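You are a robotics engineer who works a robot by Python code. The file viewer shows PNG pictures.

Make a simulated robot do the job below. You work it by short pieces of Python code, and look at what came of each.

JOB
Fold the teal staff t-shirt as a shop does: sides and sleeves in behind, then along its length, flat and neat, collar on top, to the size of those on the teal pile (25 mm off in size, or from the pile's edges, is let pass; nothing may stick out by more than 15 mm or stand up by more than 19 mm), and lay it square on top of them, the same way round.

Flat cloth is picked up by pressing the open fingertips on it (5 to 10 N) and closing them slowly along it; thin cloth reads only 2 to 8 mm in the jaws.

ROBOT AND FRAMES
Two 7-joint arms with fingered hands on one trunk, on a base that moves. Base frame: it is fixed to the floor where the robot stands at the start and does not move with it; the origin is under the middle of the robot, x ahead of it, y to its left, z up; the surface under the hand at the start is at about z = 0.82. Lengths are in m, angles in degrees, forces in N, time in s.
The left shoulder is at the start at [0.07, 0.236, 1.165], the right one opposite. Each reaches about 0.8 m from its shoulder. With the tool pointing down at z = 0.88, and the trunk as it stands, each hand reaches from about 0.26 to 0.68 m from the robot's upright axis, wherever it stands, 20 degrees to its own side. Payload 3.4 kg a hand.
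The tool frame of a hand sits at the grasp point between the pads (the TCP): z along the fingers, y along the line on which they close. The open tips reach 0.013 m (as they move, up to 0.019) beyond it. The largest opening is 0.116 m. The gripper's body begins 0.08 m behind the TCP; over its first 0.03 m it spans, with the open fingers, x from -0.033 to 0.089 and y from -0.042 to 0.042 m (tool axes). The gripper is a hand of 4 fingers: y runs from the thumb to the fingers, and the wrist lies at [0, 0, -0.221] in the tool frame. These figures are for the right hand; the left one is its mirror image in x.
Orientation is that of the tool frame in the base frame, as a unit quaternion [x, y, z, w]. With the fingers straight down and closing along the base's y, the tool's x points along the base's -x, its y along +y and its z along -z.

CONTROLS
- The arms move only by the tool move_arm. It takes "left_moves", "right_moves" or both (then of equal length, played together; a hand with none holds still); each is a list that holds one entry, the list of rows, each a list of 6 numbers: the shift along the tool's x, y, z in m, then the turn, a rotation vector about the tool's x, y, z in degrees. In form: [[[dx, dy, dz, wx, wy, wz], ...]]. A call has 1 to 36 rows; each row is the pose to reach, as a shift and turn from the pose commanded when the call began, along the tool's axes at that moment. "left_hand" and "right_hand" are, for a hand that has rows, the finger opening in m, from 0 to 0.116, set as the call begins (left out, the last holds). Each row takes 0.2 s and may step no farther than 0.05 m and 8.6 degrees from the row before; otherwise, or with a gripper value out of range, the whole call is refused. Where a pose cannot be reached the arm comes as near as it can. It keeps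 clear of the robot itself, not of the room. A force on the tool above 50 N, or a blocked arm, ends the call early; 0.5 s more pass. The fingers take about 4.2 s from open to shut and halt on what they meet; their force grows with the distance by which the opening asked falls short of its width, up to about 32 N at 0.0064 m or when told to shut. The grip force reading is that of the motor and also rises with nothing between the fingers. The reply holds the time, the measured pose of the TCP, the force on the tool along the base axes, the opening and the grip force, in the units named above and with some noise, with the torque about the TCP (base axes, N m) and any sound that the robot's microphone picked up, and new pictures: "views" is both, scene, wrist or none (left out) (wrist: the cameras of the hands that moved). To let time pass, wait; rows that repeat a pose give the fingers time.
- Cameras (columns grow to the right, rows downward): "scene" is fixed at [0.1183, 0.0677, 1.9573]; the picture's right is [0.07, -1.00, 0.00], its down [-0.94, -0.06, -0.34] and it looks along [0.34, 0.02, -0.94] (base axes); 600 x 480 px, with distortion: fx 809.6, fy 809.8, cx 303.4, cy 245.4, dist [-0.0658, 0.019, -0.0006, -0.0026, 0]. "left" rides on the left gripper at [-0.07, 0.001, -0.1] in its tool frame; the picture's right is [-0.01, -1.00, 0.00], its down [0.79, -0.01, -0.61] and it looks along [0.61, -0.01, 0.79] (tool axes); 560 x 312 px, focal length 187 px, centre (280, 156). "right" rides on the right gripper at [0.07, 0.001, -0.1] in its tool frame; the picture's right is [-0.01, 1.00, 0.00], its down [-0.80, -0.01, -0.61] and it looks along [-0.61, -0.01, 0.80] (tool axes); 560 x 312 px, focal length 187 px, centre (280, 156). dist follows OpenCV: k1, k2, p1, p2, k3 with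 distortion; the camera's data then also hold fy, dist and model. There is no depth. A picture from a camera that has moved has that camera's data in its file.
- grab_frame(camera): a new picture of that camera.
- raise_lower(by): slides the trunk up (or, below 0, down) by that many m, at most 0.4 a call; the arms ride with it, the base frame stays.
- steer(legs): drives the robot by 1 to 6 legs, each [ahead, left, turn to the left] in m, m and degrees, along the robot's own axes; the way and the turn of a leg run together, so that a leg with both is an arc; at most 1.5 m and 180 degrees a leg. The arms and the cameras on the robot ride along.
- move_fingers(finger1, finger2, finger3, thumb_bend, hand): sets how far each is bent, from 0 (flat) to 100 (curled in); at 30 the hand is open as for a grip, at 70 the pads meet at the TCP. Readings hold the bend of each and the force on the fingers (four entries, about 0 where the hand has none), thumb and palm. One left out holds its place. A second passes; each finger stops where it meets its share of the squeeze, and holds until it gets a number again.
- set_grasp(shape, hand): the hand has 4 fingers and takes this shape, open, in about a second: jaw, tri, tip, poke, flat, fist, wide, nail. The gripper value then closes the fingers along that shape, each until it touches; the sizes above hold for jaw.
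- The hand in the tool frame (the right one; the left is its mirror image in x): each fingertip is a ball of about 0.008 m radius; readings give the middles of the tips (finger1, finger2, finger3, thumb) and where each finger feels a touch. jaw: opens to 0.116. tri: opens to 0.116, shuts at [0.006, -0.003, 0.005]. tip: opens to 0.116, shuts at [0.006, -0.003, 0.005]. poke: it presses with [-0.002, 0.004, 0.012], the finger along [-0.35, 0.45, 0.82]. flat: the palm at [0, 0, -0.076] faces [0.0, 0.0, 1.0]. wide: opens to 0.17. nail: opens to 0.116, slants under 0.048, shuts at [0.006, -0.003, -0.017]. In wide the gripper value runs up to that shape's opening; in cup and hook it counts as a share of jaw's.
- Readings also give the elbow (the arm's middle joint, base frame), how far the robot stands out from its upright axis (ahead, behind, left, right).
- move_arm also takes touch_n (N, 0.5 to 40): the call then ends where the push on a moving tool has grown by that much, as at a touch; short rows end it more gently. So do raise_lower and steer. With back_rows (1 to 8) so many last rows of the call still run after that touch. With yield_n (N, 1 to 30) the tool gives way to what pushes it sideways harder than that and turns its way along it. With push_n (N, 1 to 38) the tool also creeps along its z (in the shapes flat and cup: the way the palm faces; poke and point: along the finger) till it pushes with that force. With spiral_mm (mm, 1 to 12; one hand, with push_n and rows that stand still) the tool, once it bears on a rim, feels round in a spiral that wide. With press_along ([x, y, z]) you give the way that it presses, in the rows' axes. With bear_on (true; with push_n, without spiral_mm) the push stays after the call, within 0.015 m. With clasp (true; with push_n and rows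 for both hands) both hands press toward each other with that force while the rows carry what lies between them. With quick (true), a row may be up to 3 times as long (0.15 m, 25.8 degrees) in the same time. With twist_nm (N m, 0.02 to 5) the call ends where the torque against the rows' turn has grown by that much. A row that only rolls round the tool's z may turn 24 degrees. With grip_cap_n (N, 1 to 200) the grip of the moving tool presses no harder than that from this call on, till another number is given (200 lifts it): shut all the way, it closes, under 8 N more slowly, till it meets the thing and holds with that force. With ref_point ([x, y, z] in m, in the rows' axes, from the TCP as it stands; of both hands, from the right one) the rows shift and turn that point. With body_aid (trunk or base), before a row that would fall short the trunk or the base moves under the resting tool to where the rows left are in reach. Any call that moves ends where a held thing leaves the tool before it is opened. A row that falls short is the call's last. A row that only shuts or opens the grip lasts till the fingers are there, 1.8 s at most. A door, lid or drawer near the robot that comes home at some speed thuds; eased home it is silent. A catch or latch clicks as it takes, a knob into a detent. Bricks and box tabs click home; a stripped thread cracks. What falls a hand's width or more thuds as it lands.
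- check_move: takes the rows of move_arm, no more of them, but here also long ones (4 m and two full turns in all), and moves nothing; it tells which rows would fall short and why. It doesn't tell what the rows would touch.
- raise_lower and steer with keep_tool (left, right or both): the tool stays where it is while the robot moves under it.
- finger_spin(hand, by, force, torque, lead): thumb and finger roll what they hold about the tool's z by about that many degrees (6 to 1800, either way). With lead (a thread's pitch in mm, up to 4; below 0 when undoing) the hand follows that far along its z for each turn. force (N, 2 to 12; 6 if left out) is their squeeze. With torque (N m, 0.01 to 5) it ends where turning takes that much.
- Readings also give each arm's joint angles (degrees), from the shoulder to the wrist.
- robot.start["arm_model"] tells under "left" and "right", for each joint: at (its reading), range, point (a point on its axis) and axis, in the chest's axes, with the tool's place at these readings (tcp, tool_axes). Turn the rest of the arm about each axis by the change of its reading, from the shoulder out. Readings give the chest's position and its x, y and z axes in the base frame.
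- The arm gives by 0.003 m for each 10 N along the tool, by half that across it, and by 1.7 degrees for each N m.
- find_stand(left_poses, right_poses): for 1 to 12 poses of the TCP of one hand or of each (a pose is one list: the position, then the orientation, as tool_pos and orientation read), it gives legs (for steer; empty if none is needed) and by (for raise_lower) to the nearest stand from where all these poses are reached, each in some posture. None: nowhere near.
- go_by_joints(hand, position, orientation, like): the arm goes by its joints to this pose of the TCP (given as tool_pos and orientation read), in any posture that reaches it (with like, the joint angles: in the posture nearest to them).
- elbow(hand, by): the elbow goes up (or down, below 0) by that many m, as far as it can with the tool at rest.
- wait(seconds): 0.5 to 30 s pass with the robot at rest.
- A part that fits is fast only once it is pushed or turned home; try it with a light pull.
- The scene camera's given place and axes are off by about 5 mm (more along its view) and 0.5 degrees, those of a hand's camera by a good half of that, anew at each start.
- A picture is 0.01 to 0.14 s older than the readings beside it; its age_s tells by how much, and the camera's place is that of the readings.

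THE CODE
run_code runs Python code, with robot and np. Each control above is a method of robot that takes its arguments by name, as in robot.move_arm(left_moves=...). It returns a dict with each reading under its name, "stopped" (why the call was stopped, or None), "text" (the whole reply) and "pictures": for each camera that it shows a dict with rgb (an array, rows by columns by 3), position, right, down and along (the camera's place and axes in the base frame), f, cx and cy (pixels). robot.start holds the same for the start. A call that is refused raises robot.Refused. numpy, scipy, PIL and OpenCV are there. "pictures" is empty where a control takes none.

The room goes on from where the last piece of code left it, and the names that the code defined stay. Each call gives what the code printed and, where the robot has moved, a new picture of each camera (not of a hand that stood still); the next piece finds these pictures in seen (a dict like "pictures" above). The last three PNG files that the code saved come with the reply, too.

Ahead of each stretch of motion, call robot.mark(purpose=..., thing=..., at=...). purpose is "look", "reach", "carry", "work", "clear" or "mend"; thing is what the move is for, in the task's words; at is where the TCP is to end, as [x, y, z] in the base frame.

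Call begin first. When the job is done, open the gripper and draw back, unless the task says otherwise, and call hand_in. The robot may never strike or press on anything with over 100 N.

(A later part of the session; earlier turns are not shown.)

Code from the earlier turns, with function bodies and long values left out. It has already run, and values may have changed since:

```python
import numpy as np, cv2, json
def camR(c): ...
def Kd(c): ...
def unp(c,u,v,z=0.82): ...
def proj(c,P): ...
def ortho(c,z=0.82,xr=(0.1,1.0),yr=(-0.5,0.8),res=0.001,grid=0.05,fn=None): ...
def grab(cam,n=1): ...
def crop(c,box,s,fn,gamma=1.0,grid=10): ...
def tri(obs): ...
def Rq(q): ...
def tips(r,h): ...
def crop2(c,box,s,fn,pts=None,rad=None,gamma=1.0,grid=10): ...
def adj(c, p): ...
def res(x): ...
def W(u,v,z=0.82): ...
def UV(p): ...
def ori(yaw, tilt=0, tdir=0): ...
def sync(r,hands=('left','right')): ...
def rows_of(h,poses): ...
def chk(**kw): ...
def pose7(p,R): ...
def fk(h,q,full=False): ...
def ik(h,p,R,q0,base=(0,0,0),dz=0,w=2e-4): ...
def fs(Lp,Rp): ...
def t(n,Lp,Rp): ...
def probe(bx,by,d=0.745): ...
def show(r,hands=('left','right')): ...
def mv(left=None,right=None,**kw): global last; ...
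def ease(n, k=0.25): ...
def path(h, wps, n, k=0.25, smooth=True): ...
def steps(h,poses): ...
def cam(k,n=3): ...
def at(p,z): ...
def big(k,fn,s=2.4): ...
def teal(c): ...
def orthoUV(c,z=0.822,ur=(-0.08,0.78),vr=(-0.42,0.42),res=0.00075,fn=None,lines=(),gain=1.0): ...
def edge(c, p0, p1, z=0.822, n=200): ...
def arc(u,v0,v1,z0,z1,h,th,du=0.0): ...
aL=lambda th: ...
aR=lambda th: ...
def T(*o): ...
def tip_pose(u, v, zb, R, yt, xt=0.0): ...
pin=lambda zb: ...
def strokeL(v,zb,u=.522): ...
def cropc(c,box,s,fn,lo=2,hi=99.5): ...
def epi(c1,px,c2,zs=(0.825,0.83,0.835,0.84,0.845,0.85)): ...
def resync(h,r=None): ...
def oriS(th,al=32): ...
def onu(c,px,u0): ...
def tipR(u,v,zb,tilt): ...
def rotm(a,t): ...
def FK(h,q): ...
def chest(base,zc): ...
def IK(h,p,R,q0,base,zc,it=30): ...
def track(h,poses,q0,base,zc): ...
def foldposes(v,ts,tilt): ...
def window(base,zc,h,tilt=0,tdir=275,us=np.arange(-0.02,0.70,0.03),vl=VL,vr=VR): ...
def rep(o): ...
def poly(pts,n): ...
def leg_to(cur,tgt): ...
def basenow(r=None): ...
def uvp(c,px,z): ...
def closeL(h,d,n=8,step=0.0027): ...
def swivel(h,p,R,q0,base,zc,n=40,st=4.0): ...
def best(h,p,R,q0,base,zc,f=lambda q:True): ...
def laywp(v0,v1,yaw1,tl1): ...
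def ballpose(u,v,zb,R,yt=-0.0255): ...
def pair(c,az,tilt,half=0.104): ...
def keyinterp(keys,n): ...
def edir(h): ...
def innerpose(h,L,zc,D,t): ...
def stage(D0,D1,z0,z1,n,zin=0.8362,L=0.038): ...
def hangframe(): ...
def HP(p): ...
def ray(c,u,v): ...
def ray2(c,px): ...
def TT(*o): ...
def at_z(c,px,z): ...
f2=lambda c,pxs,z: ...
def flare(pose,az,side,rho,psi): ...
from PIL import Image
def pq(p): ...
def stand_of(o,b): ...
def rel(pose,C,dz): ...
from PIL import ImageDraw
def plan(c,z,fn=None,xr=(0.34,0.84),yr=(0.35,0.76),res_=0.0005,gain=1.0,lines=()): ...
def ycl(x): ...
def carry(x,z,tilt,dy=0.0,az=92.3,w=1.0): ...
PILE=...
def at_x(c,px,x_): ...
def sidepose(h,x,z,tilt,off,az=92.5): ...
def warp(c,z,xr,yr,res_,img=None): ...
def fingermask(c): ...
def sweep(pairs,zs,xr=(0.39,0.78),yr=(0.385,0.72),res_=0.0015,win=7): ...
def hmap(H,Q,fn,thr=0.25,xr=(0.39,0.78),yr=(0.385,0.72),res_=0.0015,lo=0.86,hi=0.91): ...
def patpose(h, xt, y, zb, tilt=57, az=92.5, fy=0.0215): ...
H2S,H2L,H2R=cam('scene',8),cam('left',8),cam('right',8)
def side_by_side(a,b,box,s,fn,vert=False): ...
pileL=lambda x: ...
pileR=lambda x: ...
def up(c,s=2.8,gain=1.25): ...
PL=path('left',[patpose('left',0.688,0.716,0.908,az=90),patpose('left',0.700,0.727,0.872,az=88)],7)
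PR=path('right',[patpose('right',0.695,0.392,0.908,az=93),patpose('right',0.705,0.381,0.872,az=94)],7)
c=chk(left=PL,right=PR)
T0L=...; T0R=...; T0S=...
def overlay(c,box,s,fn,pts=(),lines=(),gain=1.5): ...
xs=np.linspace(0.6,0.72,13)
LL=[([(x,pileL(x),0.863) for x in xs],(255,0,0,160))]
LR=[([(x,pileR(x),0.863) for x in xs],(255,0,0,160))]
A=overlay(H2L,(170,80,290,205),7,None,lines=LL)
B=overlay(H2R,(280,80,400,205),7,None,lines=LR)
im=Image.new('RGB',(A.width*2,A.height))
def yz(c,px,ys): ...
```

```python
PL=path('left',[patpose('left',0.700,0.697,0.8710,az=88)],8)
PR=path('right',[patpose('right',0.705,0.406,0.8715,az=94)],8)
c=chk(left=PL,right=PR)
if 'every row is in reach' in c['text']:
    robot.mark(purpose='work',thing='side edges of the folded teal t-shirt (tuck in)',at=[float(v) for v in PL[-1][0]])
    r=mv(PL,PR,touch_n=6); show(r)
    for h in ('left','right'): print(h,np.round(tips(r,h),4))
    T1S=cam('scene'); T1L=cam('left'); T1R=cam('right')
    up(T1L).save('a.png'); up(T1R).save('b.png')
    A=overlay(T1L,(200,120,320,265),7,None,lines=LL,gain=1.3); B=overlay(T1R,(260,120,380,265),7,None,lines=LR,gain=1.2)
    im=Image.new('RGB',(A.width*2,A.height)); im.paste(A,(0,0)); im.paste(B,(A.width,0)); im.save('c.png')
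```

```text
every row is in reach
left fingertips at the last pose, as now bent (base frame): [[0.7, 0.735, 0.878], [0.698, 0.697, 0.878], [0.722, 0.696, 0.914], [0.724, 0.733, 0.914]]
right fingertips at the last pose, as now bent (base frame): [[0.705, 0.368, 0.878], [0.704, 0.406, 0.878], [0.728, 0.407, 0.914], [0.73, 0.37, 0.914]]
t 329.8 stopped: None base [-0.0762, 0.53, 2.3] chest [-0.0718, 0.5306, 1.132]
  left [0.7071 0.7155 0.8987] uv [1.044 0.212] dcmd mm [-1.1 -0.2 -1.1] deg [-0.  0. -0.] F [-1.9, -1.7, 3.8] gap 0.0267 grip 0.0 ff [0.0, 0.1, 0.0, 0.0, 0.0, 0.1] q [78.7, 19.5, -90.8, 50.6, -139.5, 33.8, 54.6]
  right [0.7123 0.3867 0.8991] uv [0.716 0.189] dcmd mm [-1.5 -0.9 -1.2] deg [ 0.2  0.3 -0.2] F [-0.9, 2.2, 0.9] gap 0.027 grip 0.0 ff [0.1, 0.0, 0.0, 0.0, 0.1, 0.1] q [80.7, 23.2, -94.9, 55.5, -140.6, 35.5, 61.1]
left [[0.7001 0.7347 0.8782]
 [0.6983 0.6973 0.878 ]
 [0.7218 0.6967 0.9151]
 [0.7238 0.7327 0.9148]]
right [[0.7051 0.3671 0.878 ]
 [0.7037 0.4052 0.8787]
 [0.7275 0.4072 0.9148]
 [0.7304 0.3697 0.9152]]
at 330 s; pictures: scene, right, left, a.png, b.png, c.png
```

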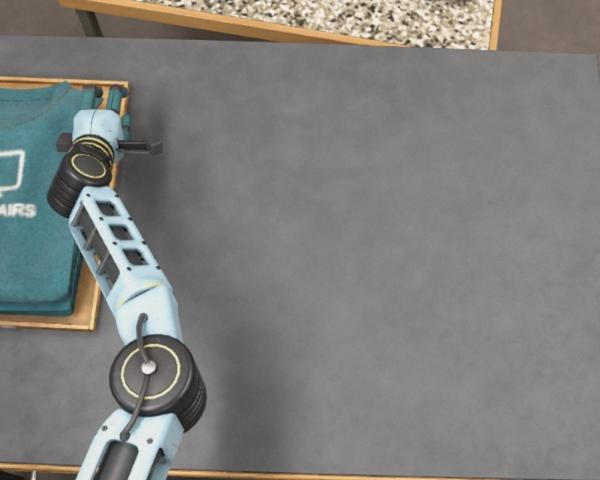

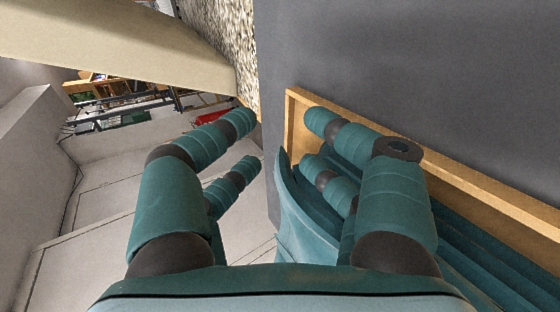

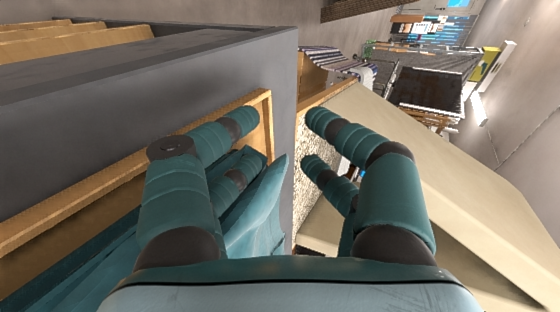

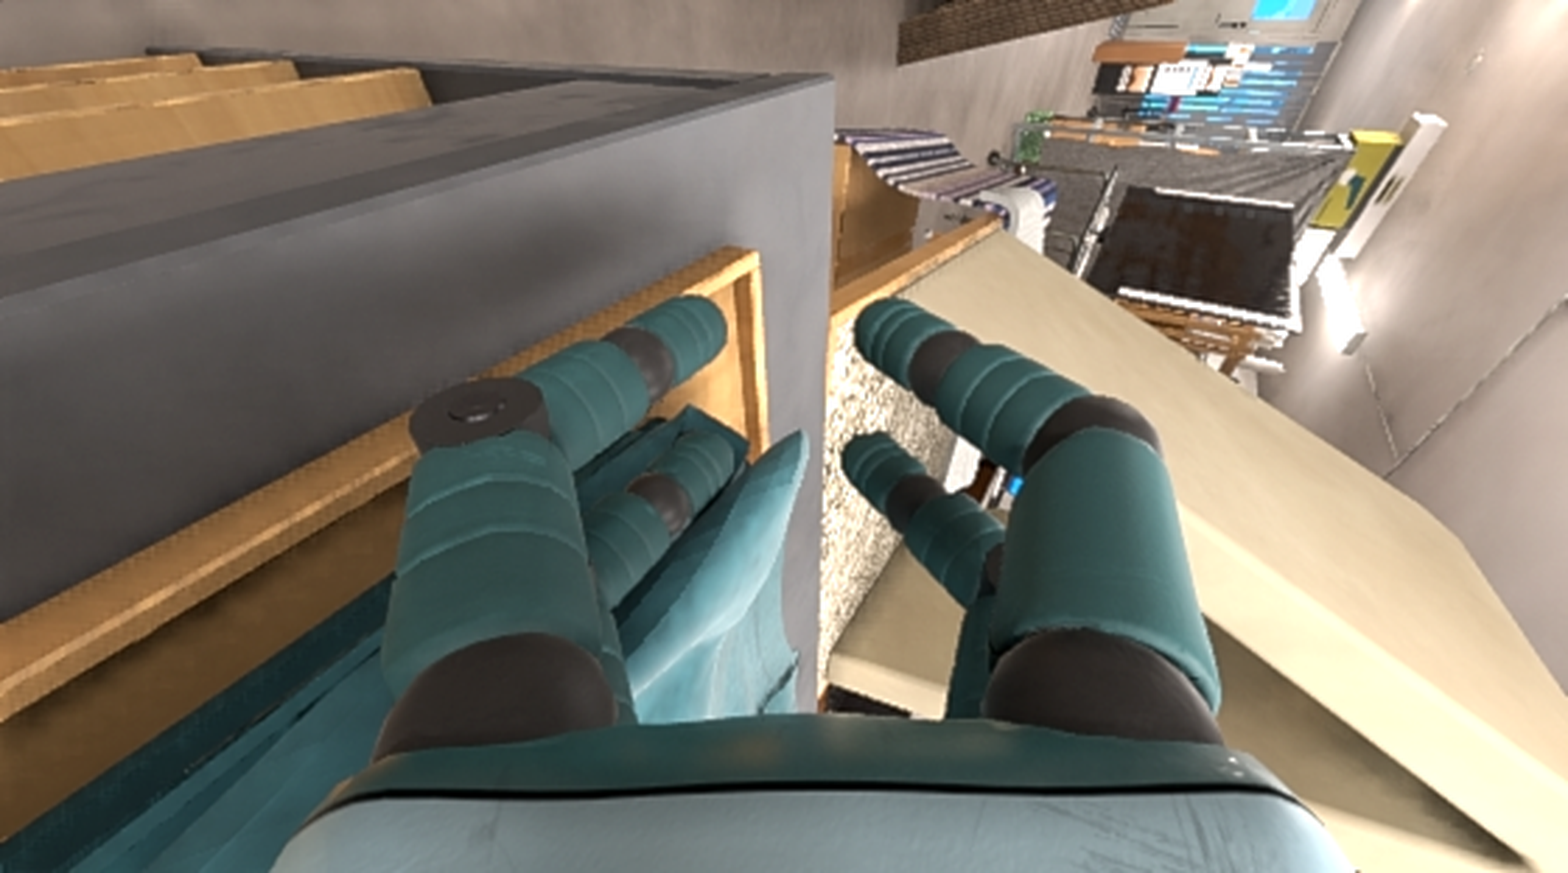

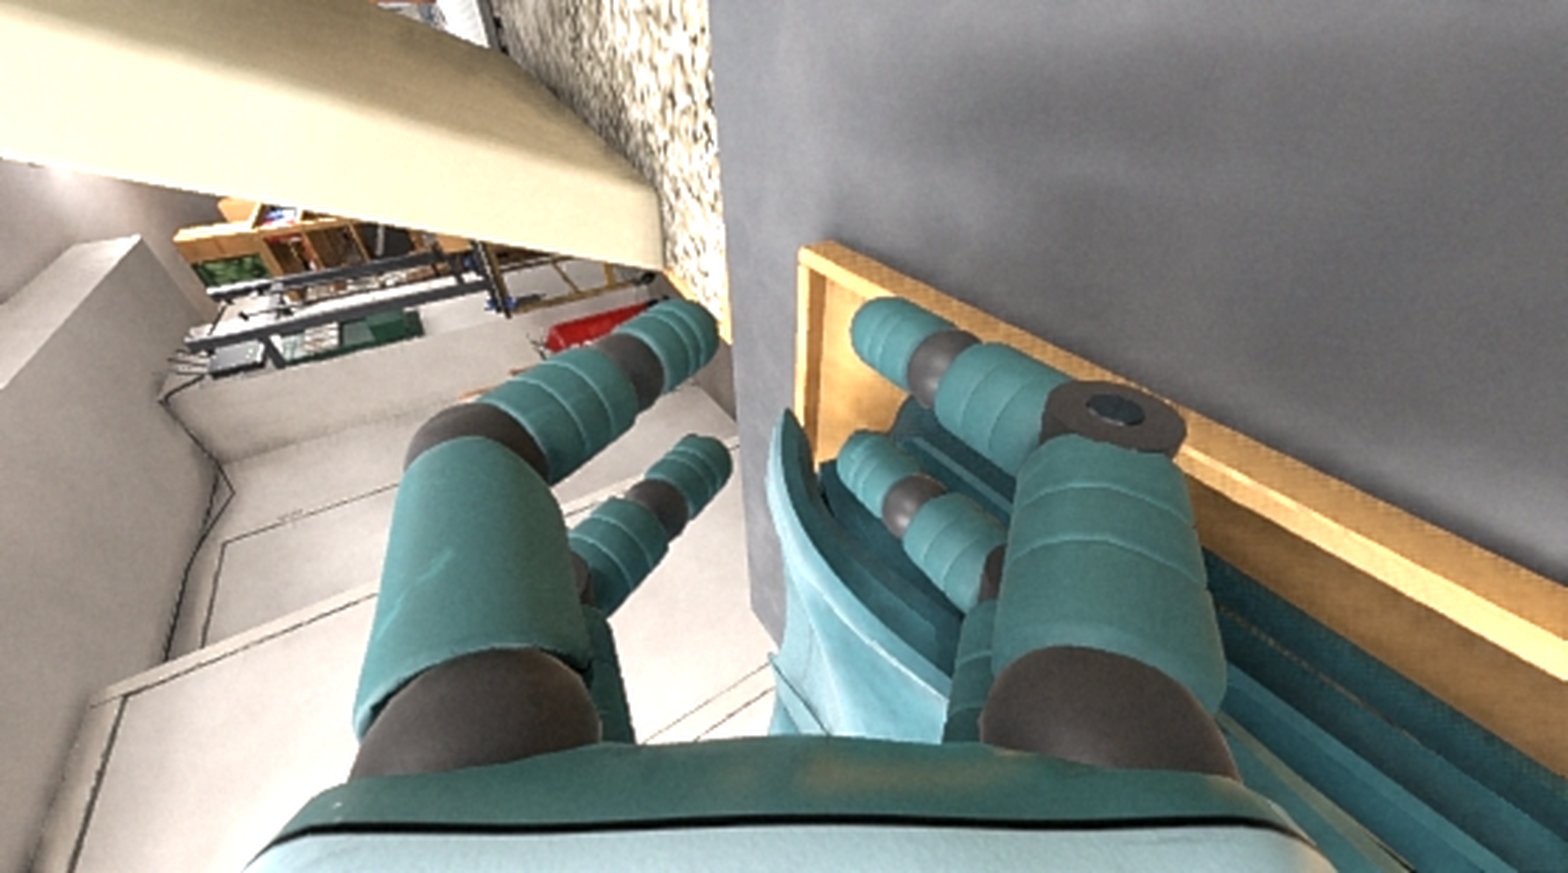

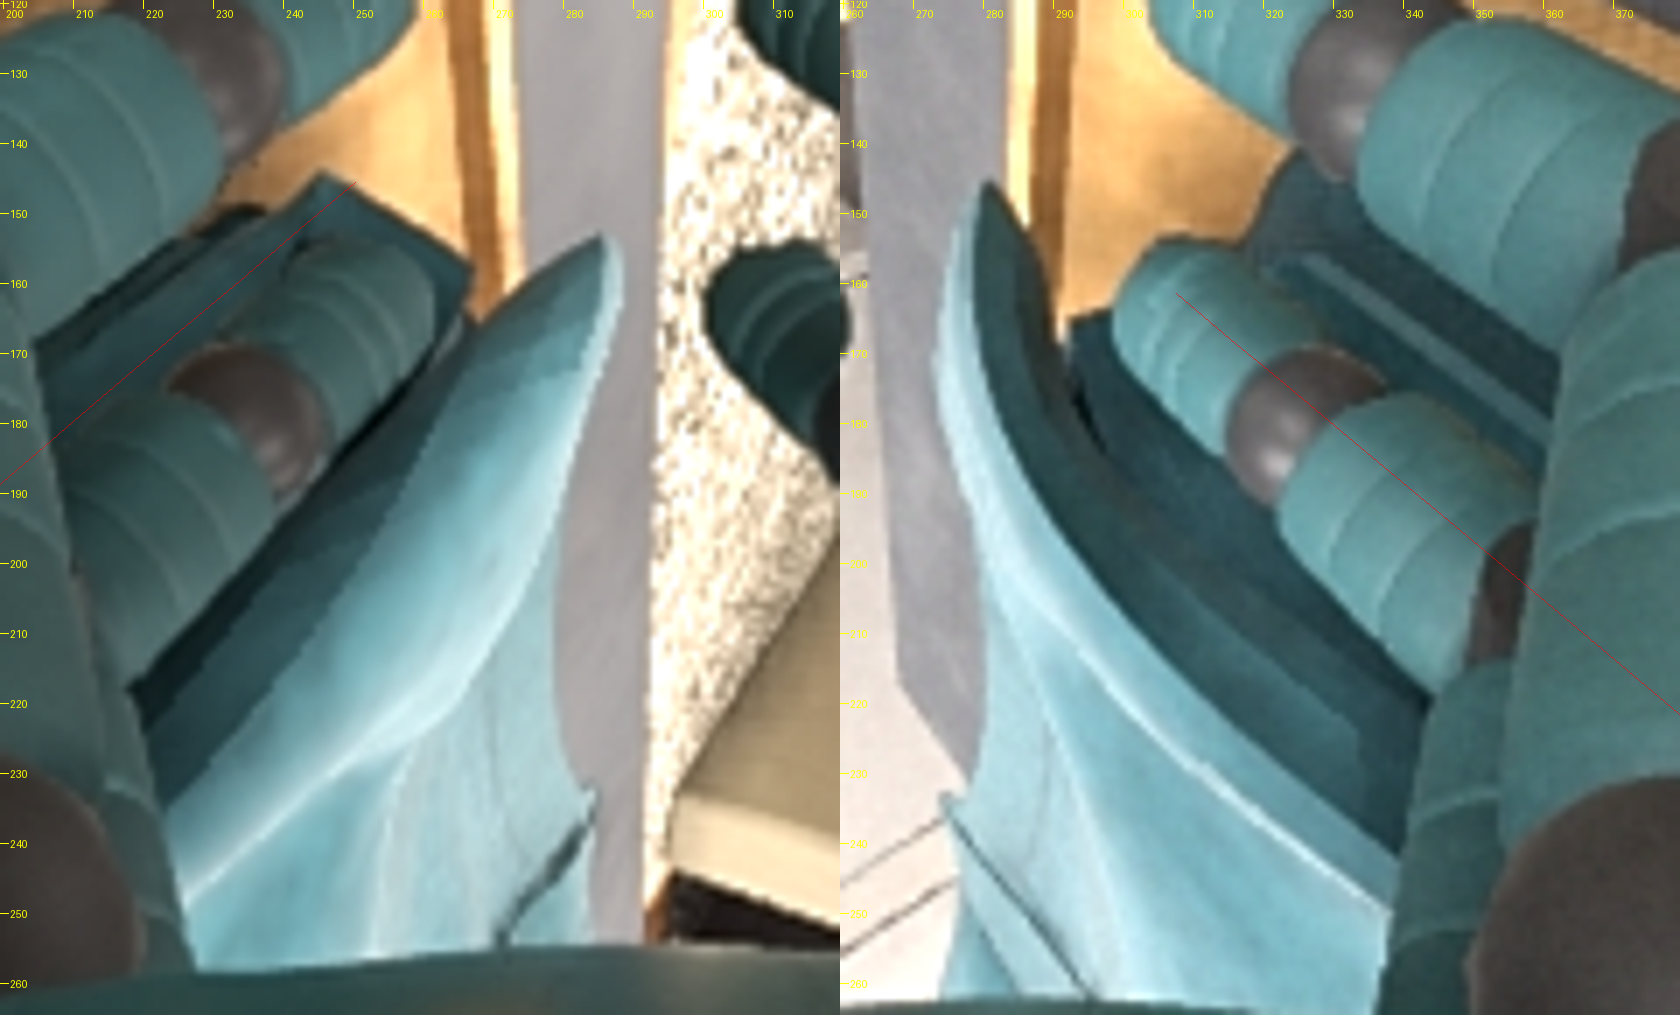

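```python
PL=path('left',[patpose('left',0.700,0.727,0.872,az=88)],6)
PR=path('right',[patpose('right',0.705,0.381,0.872,az=94)],6)
robot.mark(purpose='clear',thing='side edges of the folded teal t-shirt',at=[float(v) for v in PL[-1][0]])
r=mv(PL,PR); show(r)
T2S=cam('scene'); T2L=cam('left'); T2R=cam('right')
def pair(a,b,box,s,fn,lines=(),gain=1.3):
    A=overlay(a,box,s,None,lines=lines,gain=gain); B=overlay(b,box,s,None,lines=lines,gain=gain)
    im=Image.new('RGB',(A.width*2,A.height)); im.paste(A,(0,0)); im.paste(B,(A.width,0)); im.save(fn)
pair(T0L,T2L,(200,140,310,265),7,'a.png',LL); pair(T0R,T2R,(260,140,370,265),7,'b.png',LR,1.2)
pair(T0S,T2S,(0,60,160,330),4.5,'c.png')
```

```text
t 331.4 stopped: None base [-0.0762, 0.53, 2.3] chest [-0.0718, 0.5306, 1.1326]
  left [0.7067 0.7456 0.8993] uv [1.074 0.215] dcmd mm [-1.5 -0.1 -1.5] deg [-0.  0. -0.] F [-1.6, -2.6, 3.9] gap 0.0267 grip 0.1 ff [0.0, 0.0, 0.0, 0.1, 0.0, 0.0] q [78.5, 23.3, -90.5, 51.8, -137.0, 31.9, 51.3]
  right [0.7127 0.3624 0.8994] uv [0.692 0.187] dcmd mm [-1.1 -0.2 -1.4] deg [ 0.2  0.3 -0.2] F [-1.0, 3.3, 0.4] gap 0.027 grip 0.1 ff [0.0, 0.0, 0.1, 0.0, 0.1, 0.1] q [81.6, 26.3, -96.8, 56.8, -138.5, 33.4, 60.1]
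at 331 s; pictures: scene, right, left, a.png, b.png, c.png
```

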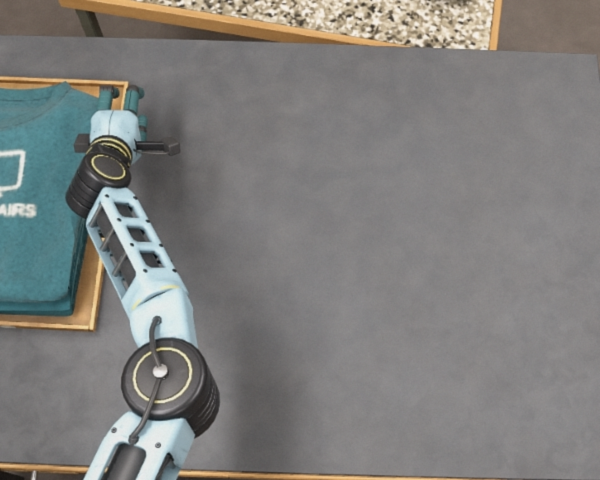

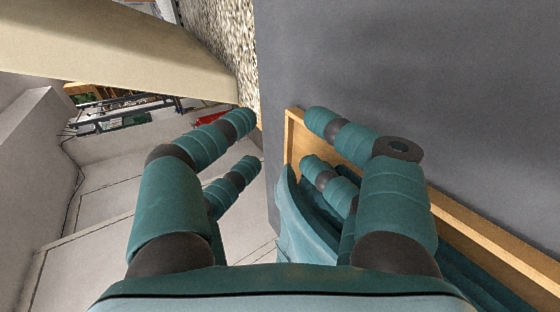

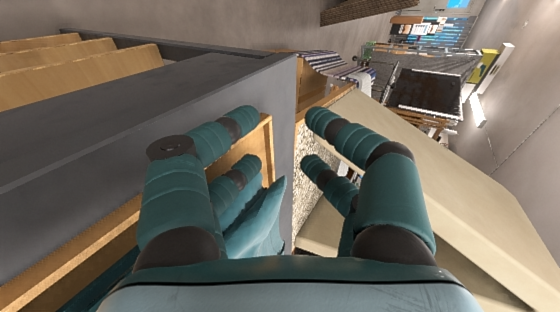

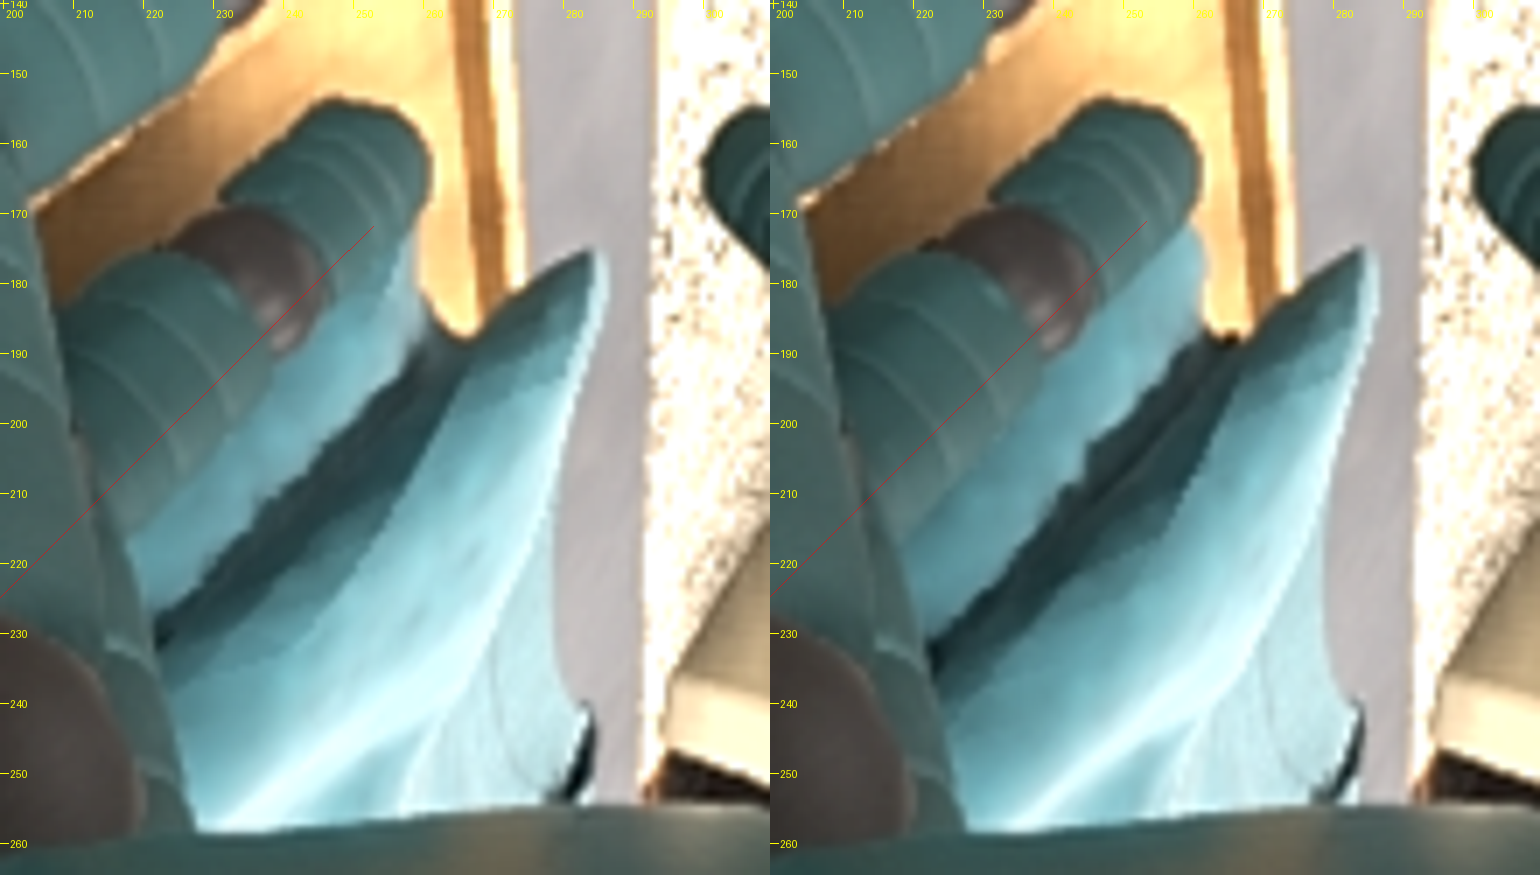

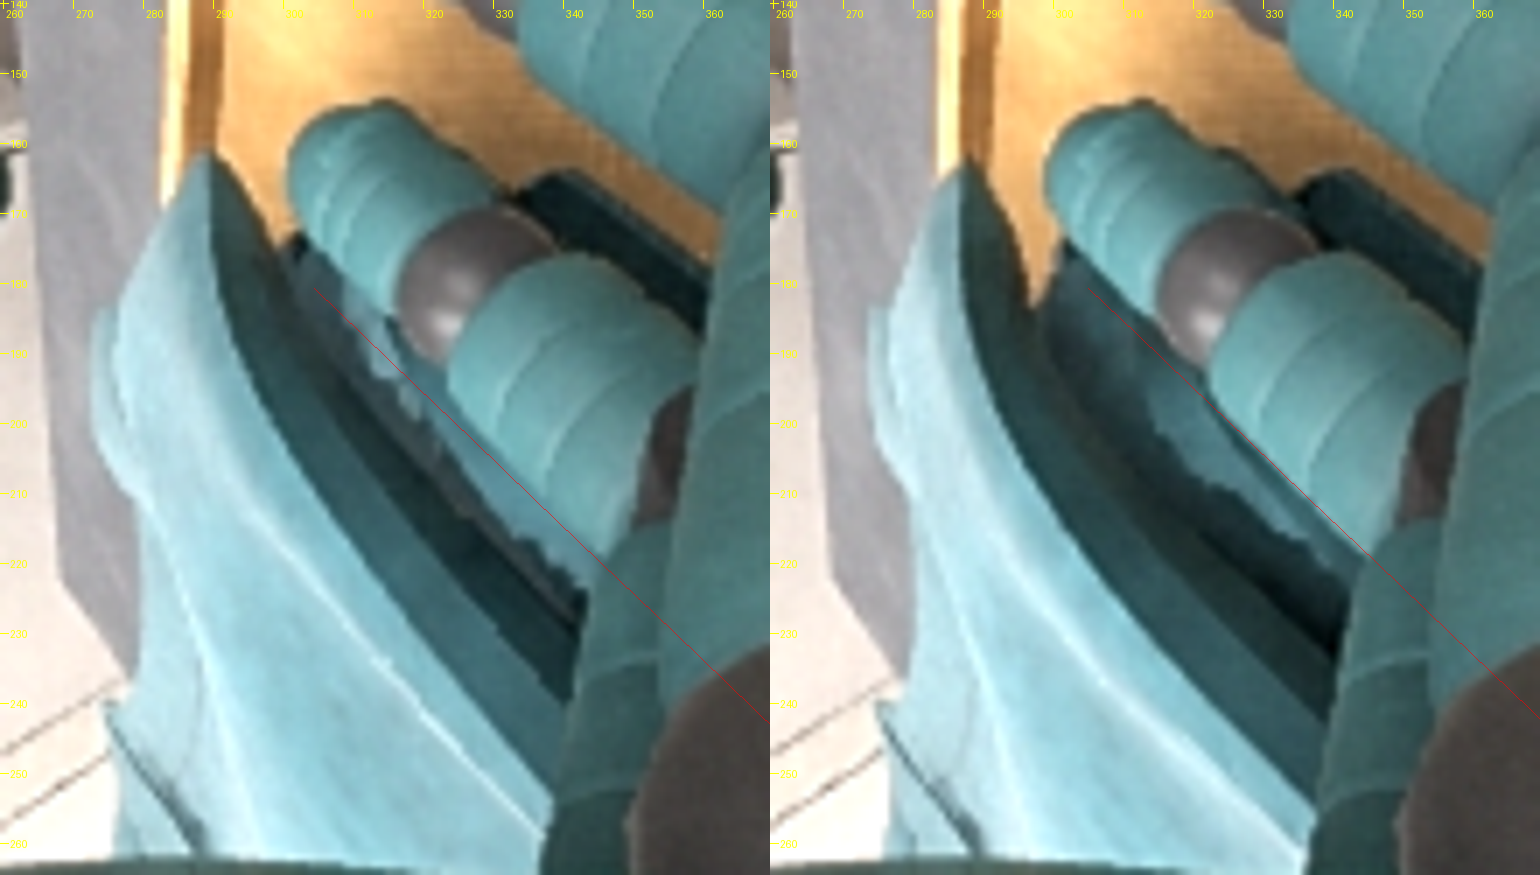

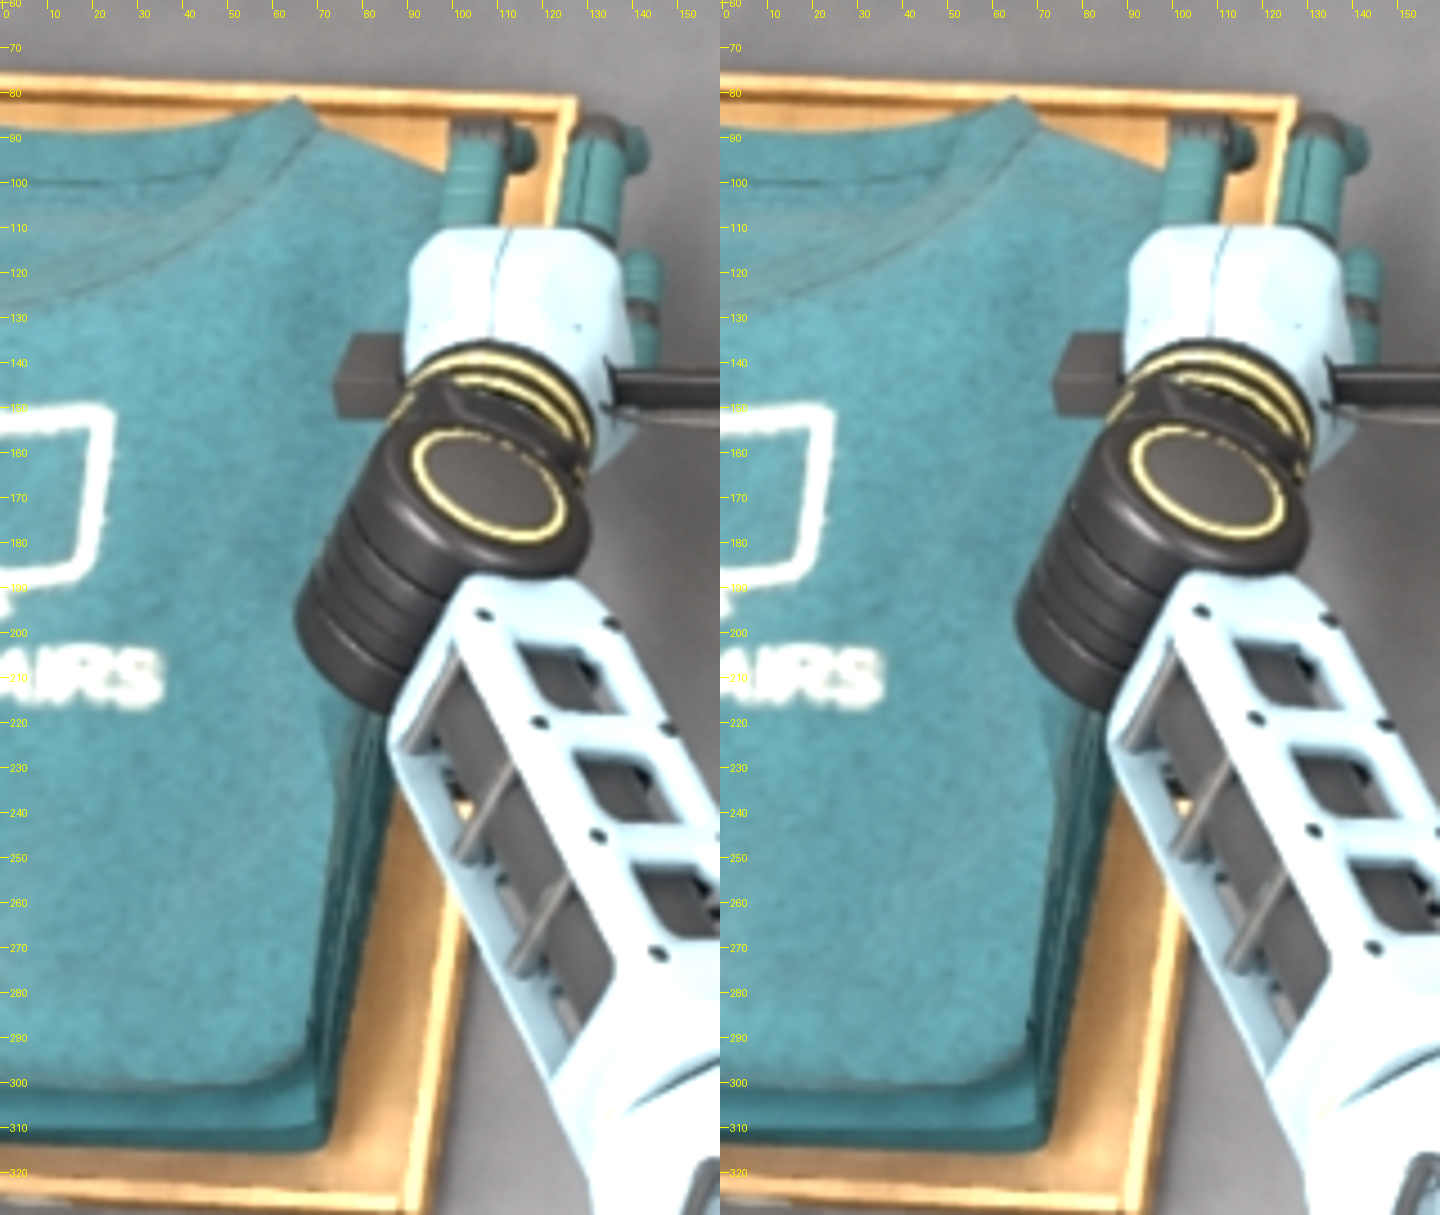

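```python
PO=[([(x,y,0.863) for x,y in PILE[:-1]],(255,0,0,200))]
def dense(P,z,n=20):
    out=[]
    for a,b in zip(P[:-1],P[1:]):
        for t in np.linspace(0,1,n): out.append((a[0]+(b[0]-a[0])*t,a[1]+(b[1]-a[1])*t,z))
    return out
POL=[([p for p in dense(PILE,0.863) if p[0]>0.58 and p[1]>0.6],(255,0,0,200))]
POR=[([p for p in dense(PILE[:-1],0.863) if p[0]>0.58 and p[1]<0.5],(255,0,0,200))]
overlay(T1L,(0,120,300,312),5.5,'a.png',lines=POL,gain=2.2); overlay(T1R,(260,120,560,312),5.5,'b.png',lines=POR,gain=2.0)
A=overlay(T0R,(400,200,560,312),5,None,lines=POR,gain=2.0); B=overlay(T2R,(400,200,560,312),5,None,lines=POR,gain=2.0)
C_=overlay(T0L,(0,200,160,312),5,None,lines=POL,gain=2.0); D=overlay(T2L,(0,200,160,312),5,None,lines=POL,gain=2.0)
im=Image.new('RGB',(1600,1120)); im.paste(A,(0,0)); im.paste(B,(800,0)); im.paste(C_,(0,560)); im.paste(D,(800,560)); im.save('c.png')
```

```text
at 331 s; pictures: a.png, b.png, c.png
```

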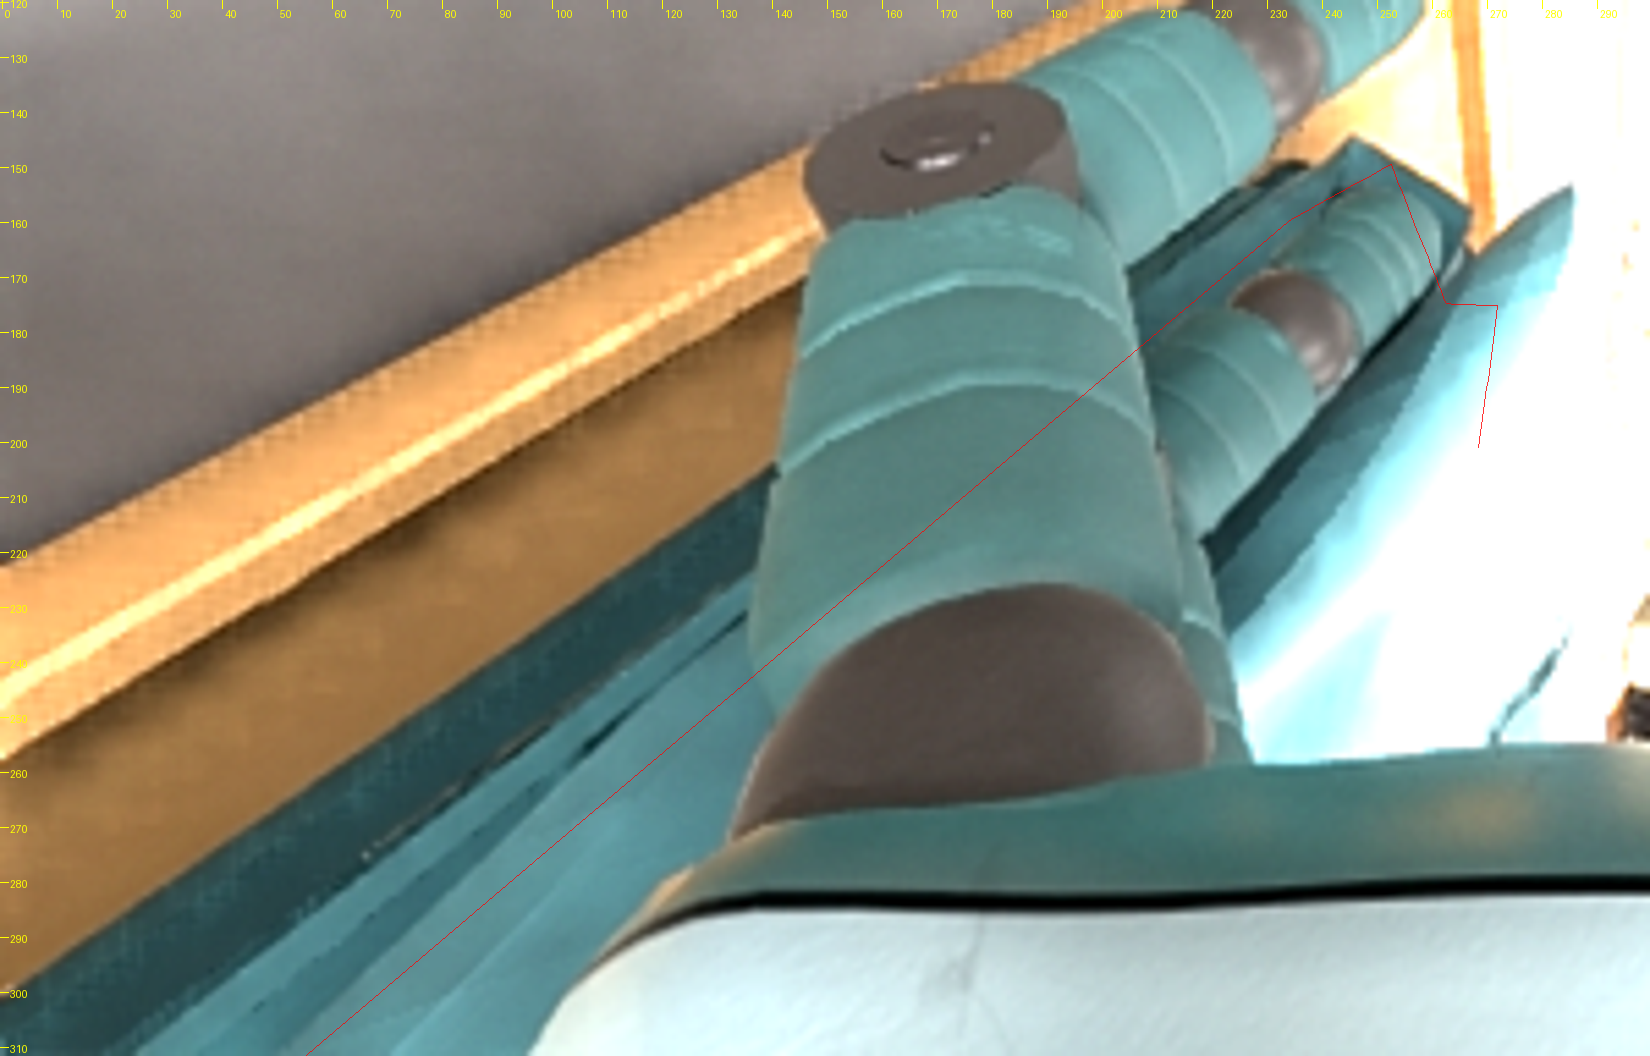

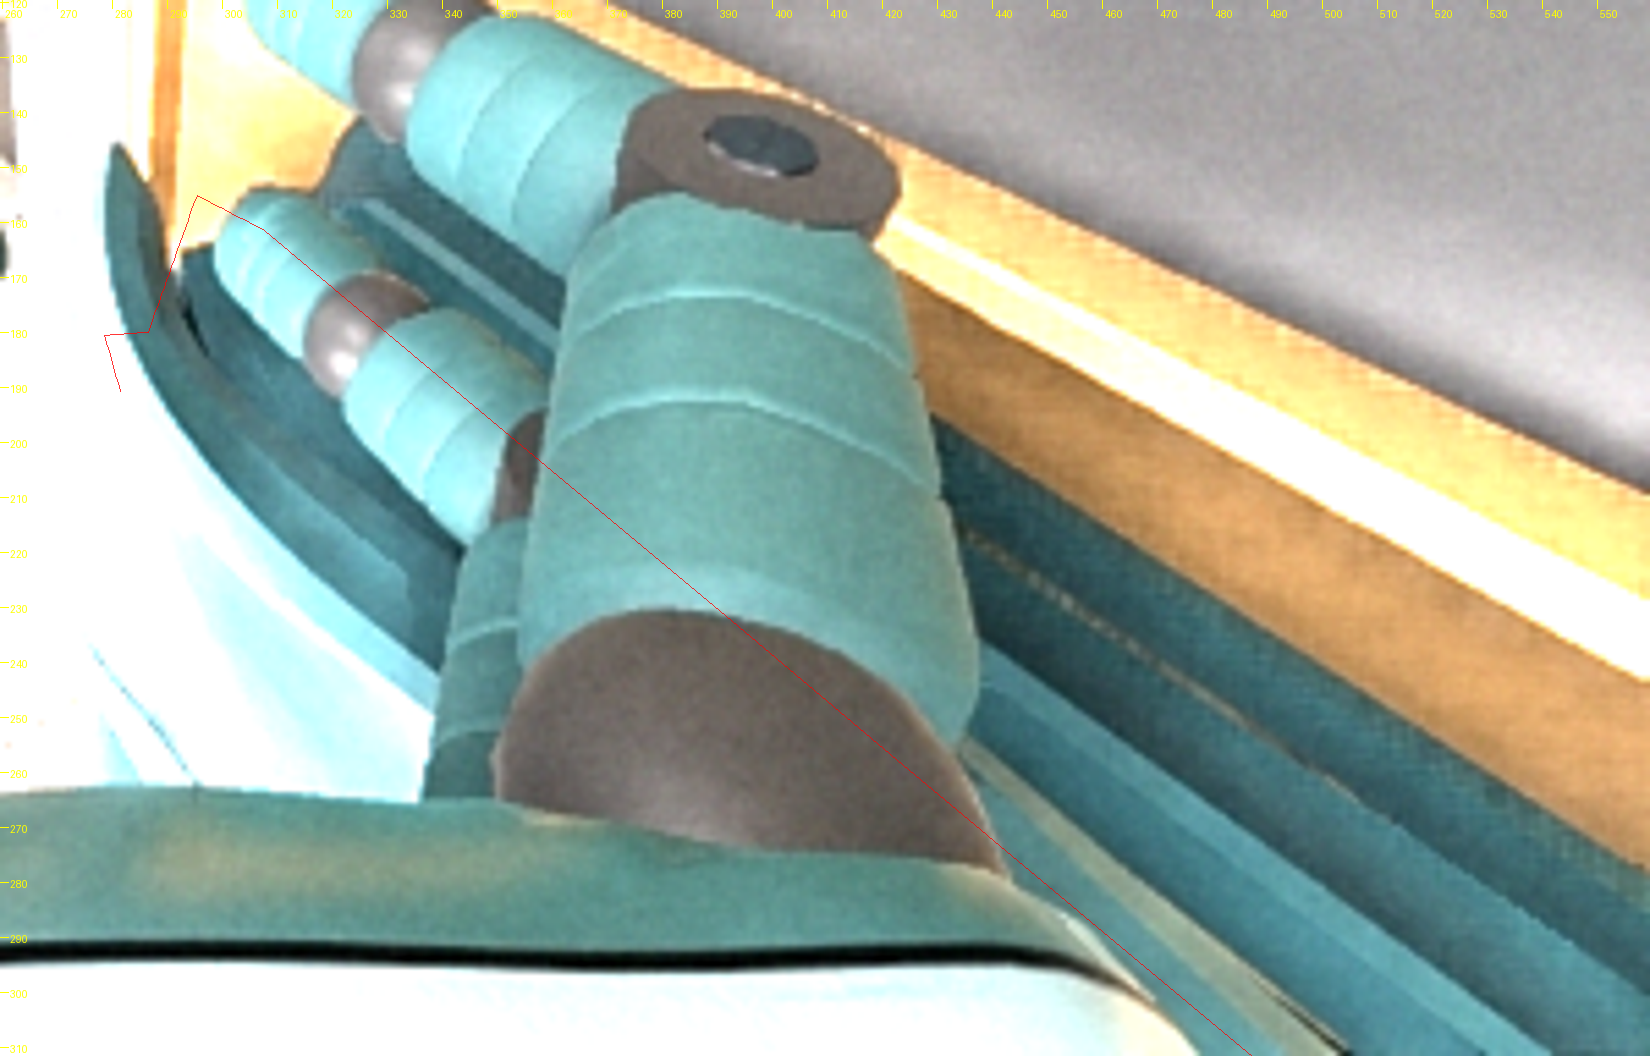

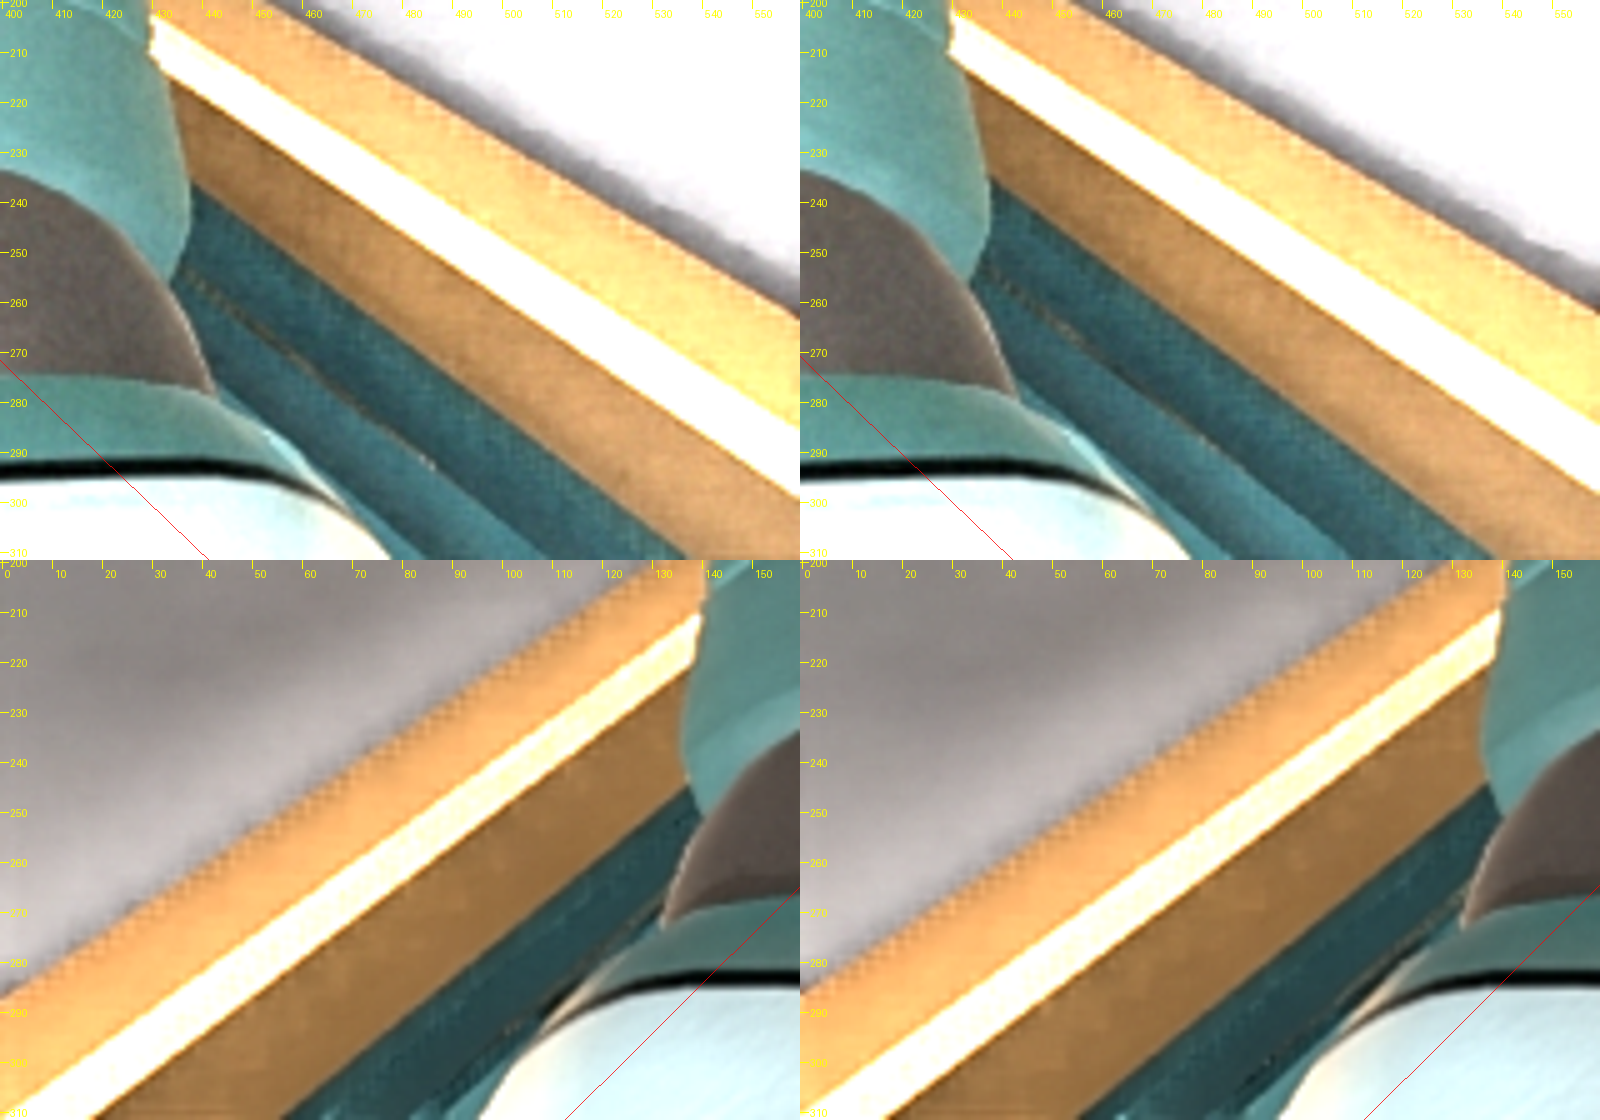

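```python
PL=path('left',[patpose('left',0.700,0.690,0.8708,az=85)],9)
PR=path('right',[patpose('right',0.705,0.412,0.8710,az=96)],9)
c=chk(left=PL,right=PR)
if 'every row is in reach' in c['text']:
    robot.mark(purpose='work',thing='side edges of the folded teal t-shirt (tuck in)',at=[float(v) for v in PL[-1][0]])
    r=mv(PL,PR,touch_n=6); show(r)
    for h in ('left','right'): print(h,np.round(tips(r,h),4))
    T3S=cam('scene'); T3L=cam('left'); T3R=cam('right')
    overlay(T3L,(0,120,300,312),5.5,'a.png',lines=POL,gain=1.8); overlay(T3R,(260,120,560,312),5.5,'b.png',lines=POR,gain=1.6)
```

```text
every row is in reach
left fingertips at the last pose, as now bent (base frame): [[0.702, 0.728, 0.878], [0.698, 0.69, 0.878], [0.722, 0.688, 0.914], [0.726, 0.725, 0.914]]
right fingertips at the last pose, as now bent (base frame): [[0.707, 0.374, 0.877], [0.704, 0.412, 0.878], [0.728, 0.414, 0.914], [0.731, 0.377, 0.914]]
t 333.7 stopped: None base [-0.0762, 0.53, 2.3] chest [-0.0718, 0.5305, 1.1314]
  left [0.7079 0.7078 0.8987] uv [1.037 0.213] dcmd mm [-1.2 -0.5 -0.9] deg [0.2 0.1 0.1] F [-1.7, -1.6, 3.9] gap 0.0267 grip 0.1 ff [0.0, 0.0, 0.0, 0.1, 0.0, 0.0] q [79.9, 19.2, -93.3, 49.8, -134.9, 31.0, 51.0]
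  right [0.7131 0.3933 0.8986] uv [0.723 0.19 ] dcmd mm [-1.4 -0.6 -1.2] deg [ 0.3  0.2 -0.1] F [-1.0, 2.1, 1.0] gap 0.027 grip 0.2 ff [0.0, 0.1, 0.1, 0.1, 0.1, 0.1] q [81.3, 22.8, -96.3, 54.9, -138.3, 33.3, 59.1]
left [[0.7018 0.7273 0.8783]
 [0.6981 0.6901 0.878 ]
 [0.7217 0.6882 0.915 ]
 [0.7254 0.7241 0.9148]]
right [[0.7066 0.3734 0.8775]
 [0.7039 0.4115 0.8783]
 [0.7275 0.4143 0.9144]
 [0.7318 0.3769 0.9147]]
at 335 s; pictures: scene, right, left, a.png, b.png
```

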